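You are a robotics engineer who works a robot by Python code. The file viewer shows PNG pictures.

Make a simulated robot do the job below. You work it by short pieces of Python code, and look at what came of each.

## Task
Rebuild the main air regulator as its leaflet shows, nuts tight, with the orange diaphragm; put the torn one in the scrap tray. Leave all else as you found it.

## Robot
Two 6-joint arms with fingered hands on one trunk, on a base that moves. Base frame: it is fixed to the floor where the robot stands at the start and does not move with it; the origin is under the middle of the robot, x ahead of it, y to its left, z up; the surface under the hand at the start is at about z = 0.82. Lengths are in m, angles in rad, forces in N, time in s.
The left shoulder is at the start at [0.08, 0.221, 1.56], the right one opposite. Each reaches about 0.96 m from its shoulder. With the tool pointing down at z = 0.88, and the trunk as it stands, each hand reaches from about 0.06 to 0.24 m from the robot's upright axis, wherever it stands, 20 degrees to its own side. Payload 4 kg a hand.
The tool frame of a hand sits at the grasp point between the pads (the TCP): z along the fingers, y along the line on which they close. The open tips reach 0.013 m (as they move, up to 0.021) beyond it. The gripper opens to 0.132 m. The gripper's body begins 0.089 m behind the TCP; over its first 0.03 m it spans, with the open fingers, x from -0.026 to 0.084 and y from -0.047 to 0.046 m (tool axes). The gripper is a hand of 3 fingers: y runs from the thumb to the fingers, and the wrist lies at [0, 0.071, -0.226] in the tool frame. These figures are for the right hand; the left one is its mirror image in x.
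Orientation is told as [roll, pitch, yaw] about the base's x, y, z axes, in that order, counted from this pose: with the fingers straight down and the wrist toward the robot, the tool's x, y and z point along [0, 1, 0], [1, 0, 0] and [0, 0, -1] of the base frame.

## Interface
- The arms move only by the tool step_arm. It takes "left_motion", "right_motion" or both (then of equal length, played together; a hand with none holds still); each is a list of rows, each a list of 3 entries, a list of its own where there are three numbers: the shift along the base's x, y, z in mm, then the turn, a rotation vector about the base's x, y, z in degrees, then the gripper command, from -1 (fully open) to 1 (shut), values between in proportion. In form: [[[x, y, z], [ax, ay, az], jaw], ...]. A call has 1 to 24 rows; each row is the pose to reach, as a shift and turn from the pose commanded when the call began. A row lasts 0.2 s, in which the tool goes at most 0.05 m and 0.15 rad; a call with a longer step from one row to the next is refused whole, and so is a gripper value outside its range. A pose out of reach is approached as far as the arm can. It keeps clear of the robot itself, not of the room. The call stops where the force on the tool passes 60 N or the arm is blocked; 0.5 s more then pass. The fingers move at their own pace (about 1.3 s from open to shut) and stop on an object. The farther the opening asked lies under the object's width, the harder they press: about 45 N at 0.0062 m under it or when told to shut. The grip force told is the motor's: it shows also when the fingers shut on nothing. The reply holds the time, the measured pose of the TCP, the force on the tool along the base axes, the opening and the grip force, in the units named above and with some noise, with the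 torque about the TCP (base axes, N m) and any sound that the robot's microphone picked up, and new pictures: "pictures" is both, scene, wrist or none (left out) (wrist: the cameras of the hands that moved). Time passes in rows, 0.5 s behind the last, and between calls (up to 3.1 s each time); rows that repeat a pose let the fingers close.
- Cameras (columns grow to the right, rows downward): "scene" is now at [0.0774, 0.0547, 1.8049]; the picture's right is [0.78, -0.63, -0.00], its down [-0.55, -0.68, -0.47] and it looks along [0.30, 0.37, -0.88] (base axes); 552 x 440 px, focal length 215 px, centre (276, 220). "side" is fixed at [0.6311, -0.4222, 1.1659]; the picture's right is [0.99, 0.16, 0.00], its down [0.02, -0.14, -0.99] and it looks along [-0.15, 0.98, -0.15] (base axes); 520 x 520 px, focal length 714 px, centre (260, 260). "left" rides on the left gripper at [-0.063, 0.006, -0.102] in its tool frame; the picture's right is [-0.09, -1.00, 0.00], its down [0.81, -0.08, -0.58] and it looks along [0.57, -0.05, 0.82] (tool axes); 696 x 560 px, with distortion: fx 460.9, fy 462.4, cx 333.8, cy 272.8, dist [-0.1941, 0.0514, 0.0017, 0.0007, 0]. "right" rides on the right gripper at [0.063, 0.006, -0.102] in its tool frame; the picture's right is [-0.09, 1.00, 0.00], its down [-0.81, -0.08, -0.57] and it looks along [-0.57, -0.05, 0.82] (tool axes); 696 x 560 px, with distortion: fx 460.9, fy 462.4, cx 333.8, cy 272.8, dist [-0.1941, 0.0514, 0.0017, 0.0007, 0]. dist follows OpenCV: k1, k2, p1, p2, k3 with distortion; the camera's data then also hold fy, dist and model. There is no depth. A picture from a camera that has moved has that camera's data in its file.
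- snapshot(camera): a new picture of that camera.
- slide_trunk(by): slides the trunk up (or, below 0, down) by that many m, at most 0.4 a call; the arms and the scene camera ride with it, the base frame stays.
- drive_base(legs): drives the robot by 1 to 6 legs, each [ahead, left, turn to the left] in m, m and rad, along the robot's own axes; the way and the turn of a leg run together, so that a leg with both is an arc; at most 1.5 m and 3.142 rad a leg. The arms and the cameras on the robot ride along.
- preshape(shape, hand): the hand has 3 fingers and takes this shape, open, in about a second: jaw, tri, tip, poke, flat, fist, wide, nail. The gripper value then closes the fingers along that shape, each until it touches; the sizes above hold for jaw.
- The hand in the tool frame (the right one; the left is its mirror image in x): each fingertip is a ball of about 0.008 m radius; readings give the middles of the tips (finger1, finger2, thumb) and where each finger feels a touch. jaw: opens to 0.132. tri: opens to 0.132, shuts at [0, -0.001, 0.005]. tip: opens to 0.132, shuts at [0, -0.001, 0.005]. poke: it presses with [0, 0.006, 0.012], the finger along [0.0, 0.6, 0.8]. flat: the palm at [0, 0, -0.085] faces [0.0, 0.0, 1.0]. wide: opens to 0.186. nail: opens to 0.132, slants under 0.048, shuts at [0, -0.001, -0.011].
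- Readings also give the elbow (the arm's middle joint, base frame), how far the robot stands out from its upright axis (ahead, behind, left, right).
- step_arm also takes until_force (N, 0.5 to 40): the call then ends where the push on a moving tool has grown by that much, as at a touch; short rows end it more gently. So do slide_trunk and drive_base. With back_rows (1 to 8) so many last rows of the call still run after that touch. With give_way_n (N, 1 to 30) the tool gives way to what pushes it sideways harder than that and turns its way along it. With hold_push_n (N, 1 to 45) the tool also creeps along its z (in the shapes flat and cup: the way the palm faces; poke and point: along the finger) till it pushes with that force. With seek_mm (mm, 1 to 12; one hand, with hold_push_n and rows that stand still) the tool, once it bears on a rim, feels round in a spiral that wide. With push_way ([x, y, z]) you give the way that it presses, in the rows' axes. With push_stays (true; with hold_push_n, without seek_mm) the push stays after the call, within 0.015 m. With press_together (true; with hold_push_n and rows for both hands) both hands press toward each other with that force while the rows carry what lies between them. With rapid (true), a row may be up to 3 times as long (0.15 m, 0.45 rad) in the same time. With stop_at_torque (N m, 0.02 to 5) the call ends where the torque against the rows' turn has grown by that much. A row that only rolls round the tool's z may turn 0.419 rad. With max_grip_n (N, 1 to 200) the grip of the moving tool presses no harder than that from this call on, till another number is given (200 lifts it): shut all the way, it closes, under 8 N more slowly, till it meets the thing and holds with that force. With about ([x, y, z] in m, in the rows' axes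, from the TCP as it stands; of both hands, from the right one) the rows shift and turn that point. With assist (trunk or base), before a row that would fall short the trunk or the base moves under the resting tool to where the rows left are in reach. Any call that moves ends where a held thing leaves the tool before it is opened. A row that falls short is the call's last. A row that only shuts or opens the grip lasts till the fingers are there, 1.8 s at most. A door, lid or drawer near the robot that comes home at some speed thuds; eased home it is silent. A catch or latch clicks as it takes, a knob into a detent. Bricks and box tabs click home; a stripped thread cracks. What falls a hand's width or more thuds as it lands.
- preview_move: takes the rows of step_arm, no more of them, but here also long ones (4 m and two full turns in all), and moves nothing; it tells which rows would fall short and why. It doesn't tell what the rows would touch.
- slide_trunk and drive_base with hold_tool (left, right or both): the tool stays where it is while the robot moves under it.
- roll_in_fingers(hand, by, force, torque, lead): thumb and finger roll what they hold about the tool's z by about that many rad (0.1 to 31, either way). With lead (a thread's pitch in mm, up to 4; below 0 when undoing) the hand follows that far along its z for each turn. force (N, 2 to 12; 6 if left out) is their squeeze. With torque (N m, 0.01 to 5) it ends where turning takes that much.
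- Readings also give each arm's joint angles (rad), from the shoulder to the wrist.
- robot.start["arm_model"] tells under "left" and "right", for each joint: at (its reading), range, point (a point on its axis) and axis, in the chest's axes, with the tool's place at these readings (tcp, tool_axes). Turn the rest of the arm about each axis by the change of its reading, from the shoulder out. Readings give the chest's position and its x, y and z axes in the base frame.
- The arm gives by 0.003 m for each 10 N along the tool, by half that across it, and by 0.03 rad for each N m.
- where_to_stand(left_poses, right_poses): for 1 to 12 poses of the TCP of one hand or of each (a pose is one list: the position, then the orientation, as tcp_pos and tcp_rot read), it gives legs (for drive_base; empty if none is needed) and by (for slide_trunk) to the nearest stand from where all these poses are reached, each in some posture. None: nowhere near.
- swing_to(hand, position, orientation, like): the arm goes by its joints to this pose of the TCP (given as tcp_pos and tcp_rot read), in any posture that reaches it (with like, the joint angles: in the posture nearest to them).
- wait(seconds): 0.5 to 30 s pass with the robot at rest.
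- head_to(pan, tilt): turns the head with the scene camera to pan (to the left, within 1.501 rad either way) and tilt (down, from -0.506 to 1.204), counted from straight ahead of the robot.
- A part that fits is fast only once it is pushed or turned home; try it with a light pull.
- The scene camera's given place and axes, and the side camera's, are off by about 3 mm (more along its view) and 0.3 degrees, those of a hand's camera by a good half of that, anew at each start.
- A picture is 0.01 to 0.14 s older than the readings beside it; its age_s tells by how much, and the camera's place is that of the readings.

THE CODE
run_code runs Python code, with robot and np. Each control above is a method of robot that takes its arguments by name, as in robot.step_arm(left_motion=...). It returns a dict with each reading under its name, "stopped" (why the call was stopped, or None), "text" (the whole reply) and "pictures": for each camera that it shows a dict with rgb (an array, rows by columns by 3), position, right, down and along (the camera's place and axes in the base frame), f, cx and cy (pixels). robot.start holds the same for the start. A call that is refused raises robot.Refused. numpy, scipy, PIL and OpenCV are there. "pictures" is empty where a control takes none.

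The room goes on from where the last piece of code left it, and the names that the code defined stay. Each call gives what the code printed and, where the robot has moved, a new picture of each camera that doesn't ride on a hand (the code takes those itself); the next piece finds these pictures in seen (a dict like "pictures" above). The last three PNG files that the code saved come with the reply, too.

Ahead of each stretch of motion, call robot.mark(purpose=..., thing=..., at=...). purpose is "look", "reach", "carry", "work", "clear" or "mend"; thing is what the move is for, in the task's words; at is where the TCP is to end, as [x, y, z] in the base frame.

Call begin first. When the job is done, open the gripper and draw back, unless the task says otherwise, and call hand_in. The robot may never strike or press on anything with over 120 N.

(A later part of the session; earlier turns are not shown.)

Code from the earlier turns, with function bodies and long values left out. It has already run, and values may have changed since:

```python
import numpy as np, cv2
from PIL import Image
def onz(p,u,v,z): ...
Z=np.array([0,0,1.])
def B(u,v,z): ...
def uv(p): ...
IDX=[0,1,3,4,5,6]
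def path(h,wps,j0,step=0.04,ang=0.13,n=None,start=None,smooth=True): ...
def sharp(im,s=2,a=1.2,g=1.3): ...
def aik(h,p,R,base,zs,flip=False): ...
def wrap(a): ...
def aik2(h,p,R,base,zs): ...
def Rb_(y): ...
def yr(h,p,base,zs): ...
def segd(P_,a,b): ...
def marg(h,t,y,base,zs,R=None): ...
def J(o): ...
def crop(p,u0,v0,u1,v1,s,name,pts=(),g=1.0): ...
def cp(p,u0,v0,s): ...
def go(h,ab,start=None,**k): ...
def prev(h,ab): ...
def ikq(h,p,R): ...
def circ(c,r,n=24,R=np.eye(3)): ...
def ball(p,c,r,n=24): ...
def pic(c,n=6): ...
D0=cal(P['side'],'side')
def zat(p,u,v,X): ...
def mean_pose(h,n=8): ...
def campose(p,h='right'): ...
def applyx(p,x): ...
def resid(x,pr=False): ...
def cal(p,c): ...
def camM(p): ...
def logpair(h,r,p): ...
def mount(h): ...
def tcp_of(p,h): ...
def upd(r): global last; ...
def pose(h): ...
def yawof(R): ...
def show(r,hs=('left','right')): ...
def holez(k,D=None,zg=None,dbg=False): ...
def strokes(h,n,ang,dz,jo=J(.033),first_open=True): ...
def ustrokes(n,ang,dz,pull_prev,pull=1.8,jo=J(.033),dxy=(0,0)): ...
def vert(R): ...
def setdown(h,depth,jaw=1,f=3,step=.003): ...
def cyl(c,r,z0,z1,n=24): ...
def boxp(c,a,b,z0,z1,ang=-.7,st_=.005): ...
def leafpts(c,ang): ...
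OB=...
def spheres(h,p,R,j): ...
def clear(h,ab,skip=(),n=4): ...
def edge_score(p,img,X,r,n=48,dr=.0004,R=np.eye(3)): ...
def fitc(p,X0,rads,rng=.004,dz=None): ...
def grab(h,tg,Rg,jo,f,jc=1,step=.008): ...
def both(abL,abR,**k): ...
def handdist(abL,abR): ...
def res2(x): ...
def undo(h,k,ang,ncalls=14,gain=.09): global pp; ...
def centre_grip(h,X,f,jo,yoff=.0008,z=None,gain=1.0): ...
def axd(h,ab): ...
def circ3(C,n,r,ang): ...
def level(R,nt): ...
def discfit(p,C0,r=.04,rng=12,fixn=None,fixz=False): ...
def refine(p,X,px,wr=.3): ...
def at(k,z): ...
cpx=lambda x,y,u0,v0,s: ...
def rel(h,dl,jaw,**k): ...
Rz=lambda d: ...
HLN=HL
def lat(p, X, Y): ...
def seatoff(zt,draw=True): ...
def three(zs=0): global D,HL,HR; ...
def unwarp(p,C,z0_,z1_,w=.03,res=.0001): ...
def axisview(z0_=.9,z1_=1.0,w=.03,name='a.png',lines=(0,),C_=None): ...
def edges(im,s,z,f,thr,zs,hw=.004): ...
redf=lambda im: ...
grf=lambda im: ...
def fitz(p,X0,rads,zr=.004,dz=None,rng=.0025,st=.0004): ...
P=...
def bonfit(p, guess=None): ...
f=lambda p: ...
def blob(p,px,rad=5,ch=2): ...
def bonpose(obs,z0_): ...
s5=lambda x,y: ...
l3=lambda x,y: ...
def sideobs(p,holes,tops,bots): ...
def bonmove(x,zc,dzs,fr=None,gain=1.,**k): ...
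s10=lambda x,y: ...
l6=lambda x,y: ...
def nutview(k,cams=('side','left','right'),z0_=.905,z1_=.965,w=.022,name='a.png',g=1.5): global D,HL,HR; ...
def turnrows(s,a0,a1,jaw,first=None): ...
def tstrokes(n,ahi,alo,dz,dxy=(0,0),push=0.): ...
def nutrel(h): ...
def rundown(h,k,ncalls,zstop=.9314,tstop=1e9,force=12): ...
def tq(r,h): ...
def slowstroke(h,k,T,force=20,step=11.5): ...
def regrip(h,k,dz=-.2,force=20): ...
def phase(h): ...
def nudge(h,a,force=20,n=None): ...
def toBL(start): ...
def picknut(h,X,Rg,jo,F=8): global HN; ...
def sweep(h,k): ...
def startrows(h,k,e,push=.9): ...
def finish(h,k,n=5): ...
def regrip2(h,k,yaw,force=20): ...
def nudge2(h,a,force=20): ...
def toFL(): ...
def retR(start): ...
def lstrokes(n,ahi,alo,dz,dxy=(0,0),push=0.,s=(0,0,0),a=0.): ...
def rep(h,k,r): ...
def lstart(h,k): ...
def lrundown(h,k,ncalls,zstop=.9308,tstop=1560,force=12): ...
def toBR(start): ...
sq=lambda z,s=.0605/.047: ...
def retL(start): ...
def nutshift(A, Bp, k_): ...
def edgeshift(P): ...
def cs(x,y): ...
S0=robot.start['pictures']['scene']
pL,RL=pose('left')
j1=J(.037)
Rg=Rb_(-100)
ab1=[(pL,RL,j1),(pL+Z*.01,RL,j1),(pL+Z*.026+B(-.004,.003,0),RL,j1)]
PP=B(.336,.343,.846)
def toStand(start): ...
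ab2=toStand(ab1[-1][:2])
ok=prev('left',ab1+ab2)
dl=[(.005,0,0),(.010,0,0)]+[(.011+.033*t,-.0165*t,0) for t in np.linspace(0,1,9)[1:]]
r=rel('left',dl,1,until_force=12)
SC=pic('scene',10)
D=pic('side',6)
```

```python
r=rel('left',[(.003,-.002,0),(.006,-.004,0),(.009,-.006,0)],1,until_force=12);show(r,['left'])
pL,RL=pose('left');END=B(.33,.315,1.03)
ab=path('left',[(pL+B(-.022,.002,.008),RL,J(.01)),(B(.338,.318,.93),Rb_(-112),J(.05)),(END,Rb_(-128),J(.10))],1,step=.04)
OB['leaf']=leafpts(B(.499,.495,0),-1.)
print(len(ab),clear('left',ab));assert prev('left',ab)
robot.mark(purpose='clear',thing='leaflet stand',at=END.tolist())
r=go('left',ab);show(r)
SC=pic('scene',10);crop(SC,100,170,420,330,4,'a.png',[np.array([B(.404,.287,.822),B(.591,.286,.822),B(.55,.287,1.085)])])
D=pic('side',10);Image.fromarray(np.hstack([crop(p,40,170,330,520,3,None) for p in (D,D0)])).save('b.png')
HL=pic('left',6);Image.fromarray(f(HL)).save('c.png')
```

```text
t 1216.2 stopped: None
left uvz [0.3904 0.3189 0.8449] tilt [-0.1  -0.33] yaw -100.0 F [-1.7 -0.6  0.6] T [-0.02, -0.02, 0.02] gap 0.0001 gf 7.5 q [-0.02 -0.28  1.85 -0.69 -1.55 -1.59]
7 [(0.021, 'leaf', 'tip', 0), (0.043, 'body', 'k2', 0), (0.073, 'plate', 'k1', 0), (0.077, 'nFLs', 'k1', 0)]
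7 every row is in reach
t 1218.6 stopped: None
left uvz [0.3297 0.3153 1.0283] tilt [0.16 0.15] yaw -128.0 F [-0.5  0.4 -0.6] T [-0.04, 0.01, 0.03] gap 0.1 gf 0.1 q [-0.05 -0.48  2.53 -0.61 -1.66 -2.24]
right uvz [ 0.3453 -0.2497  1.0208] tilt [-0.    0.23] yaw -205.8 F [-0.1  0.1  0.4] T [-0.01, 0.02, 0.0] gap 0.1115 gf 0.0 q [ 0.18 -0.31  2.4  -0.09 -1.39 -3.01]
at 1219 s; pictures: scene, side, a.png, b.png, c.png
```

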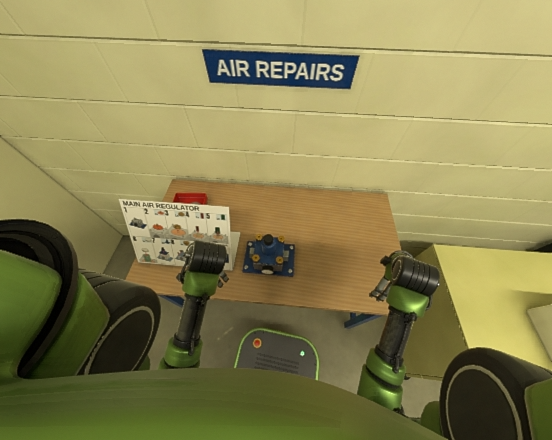

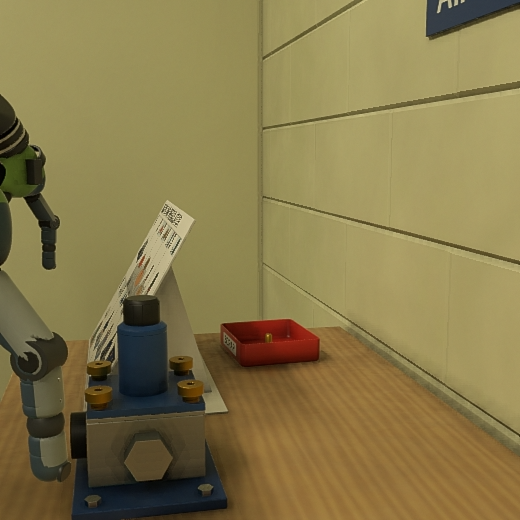

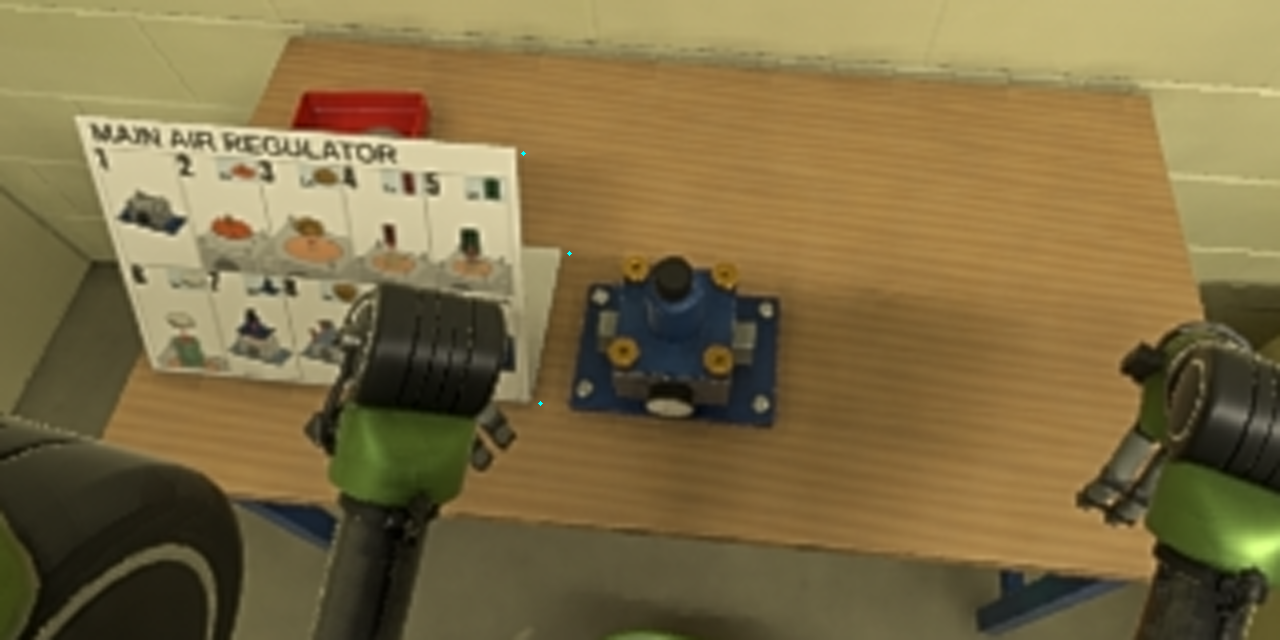

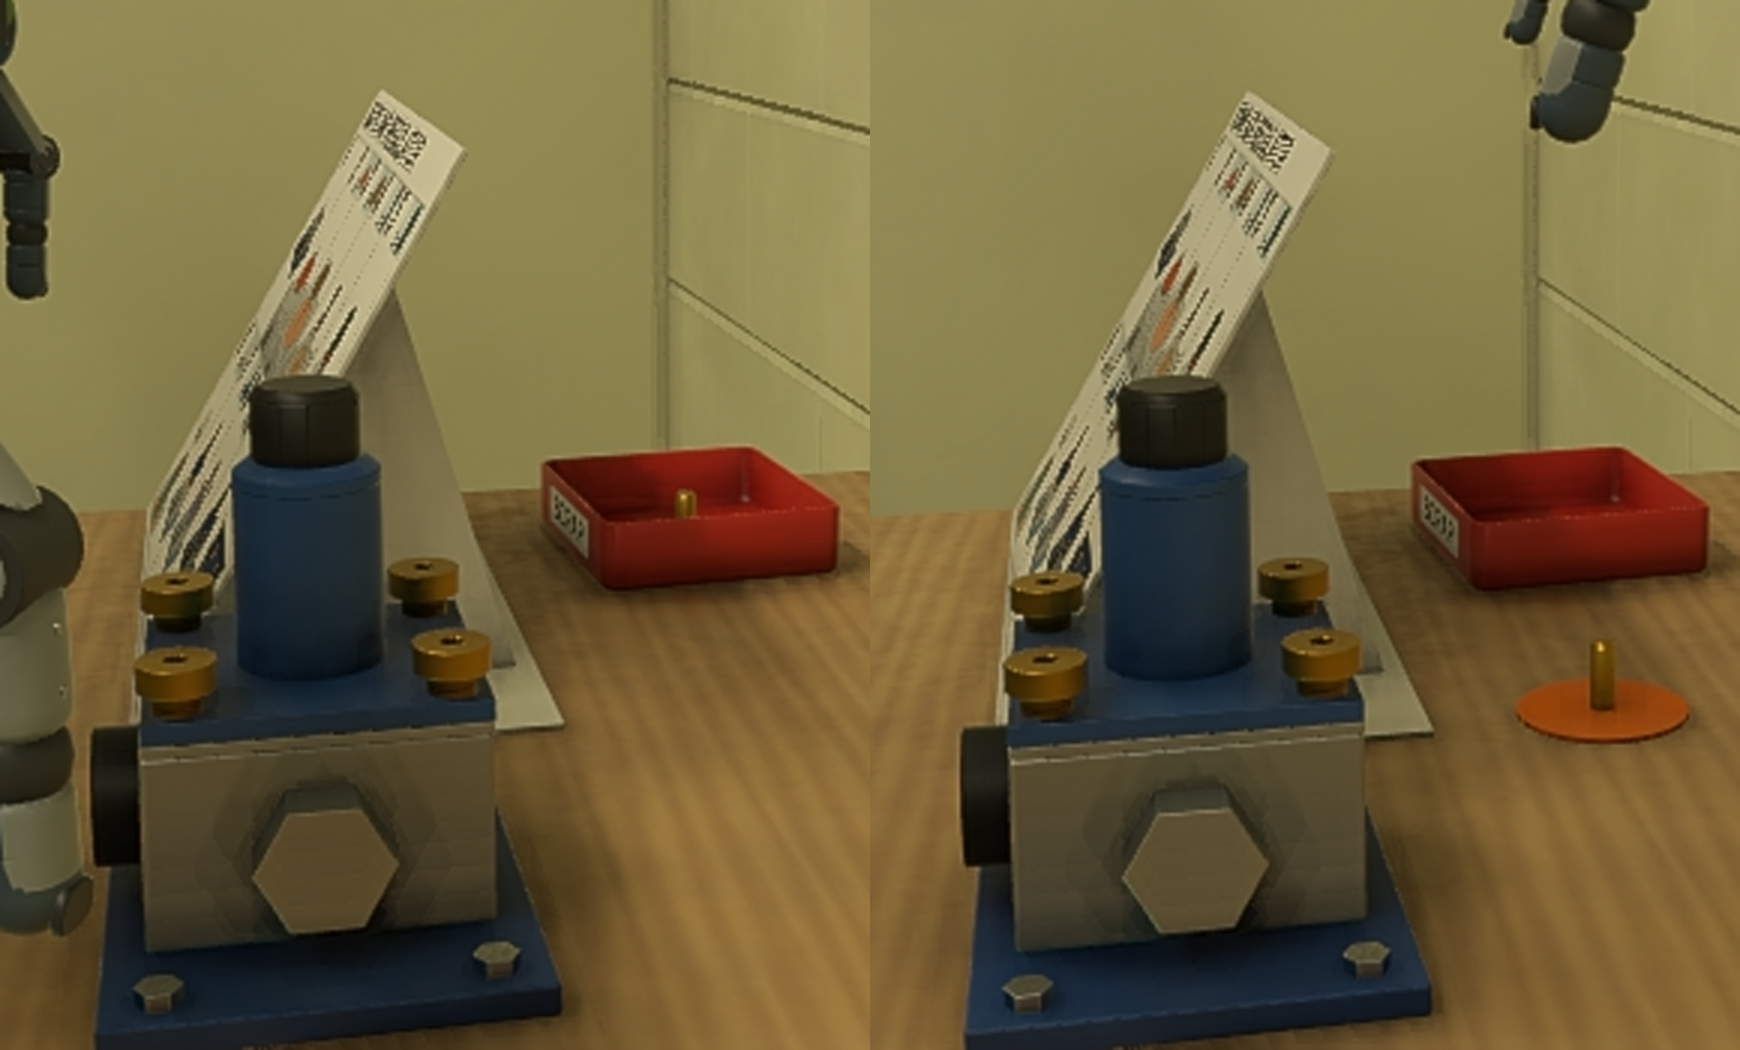

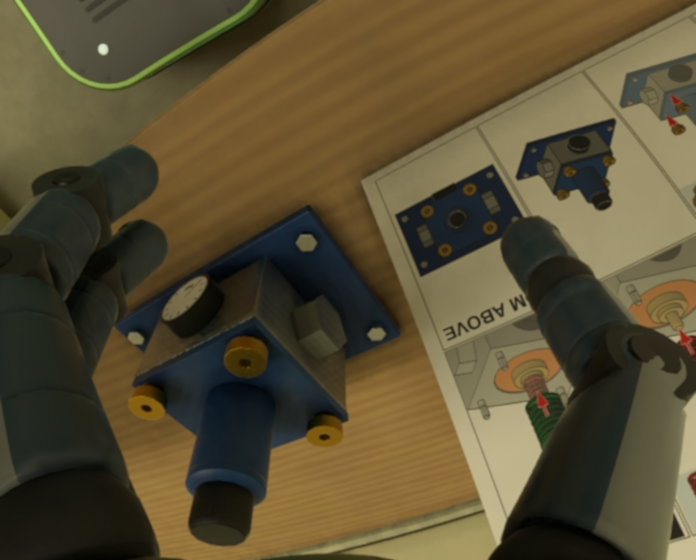

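Request:
hand_in()

```text
Handed in.
```

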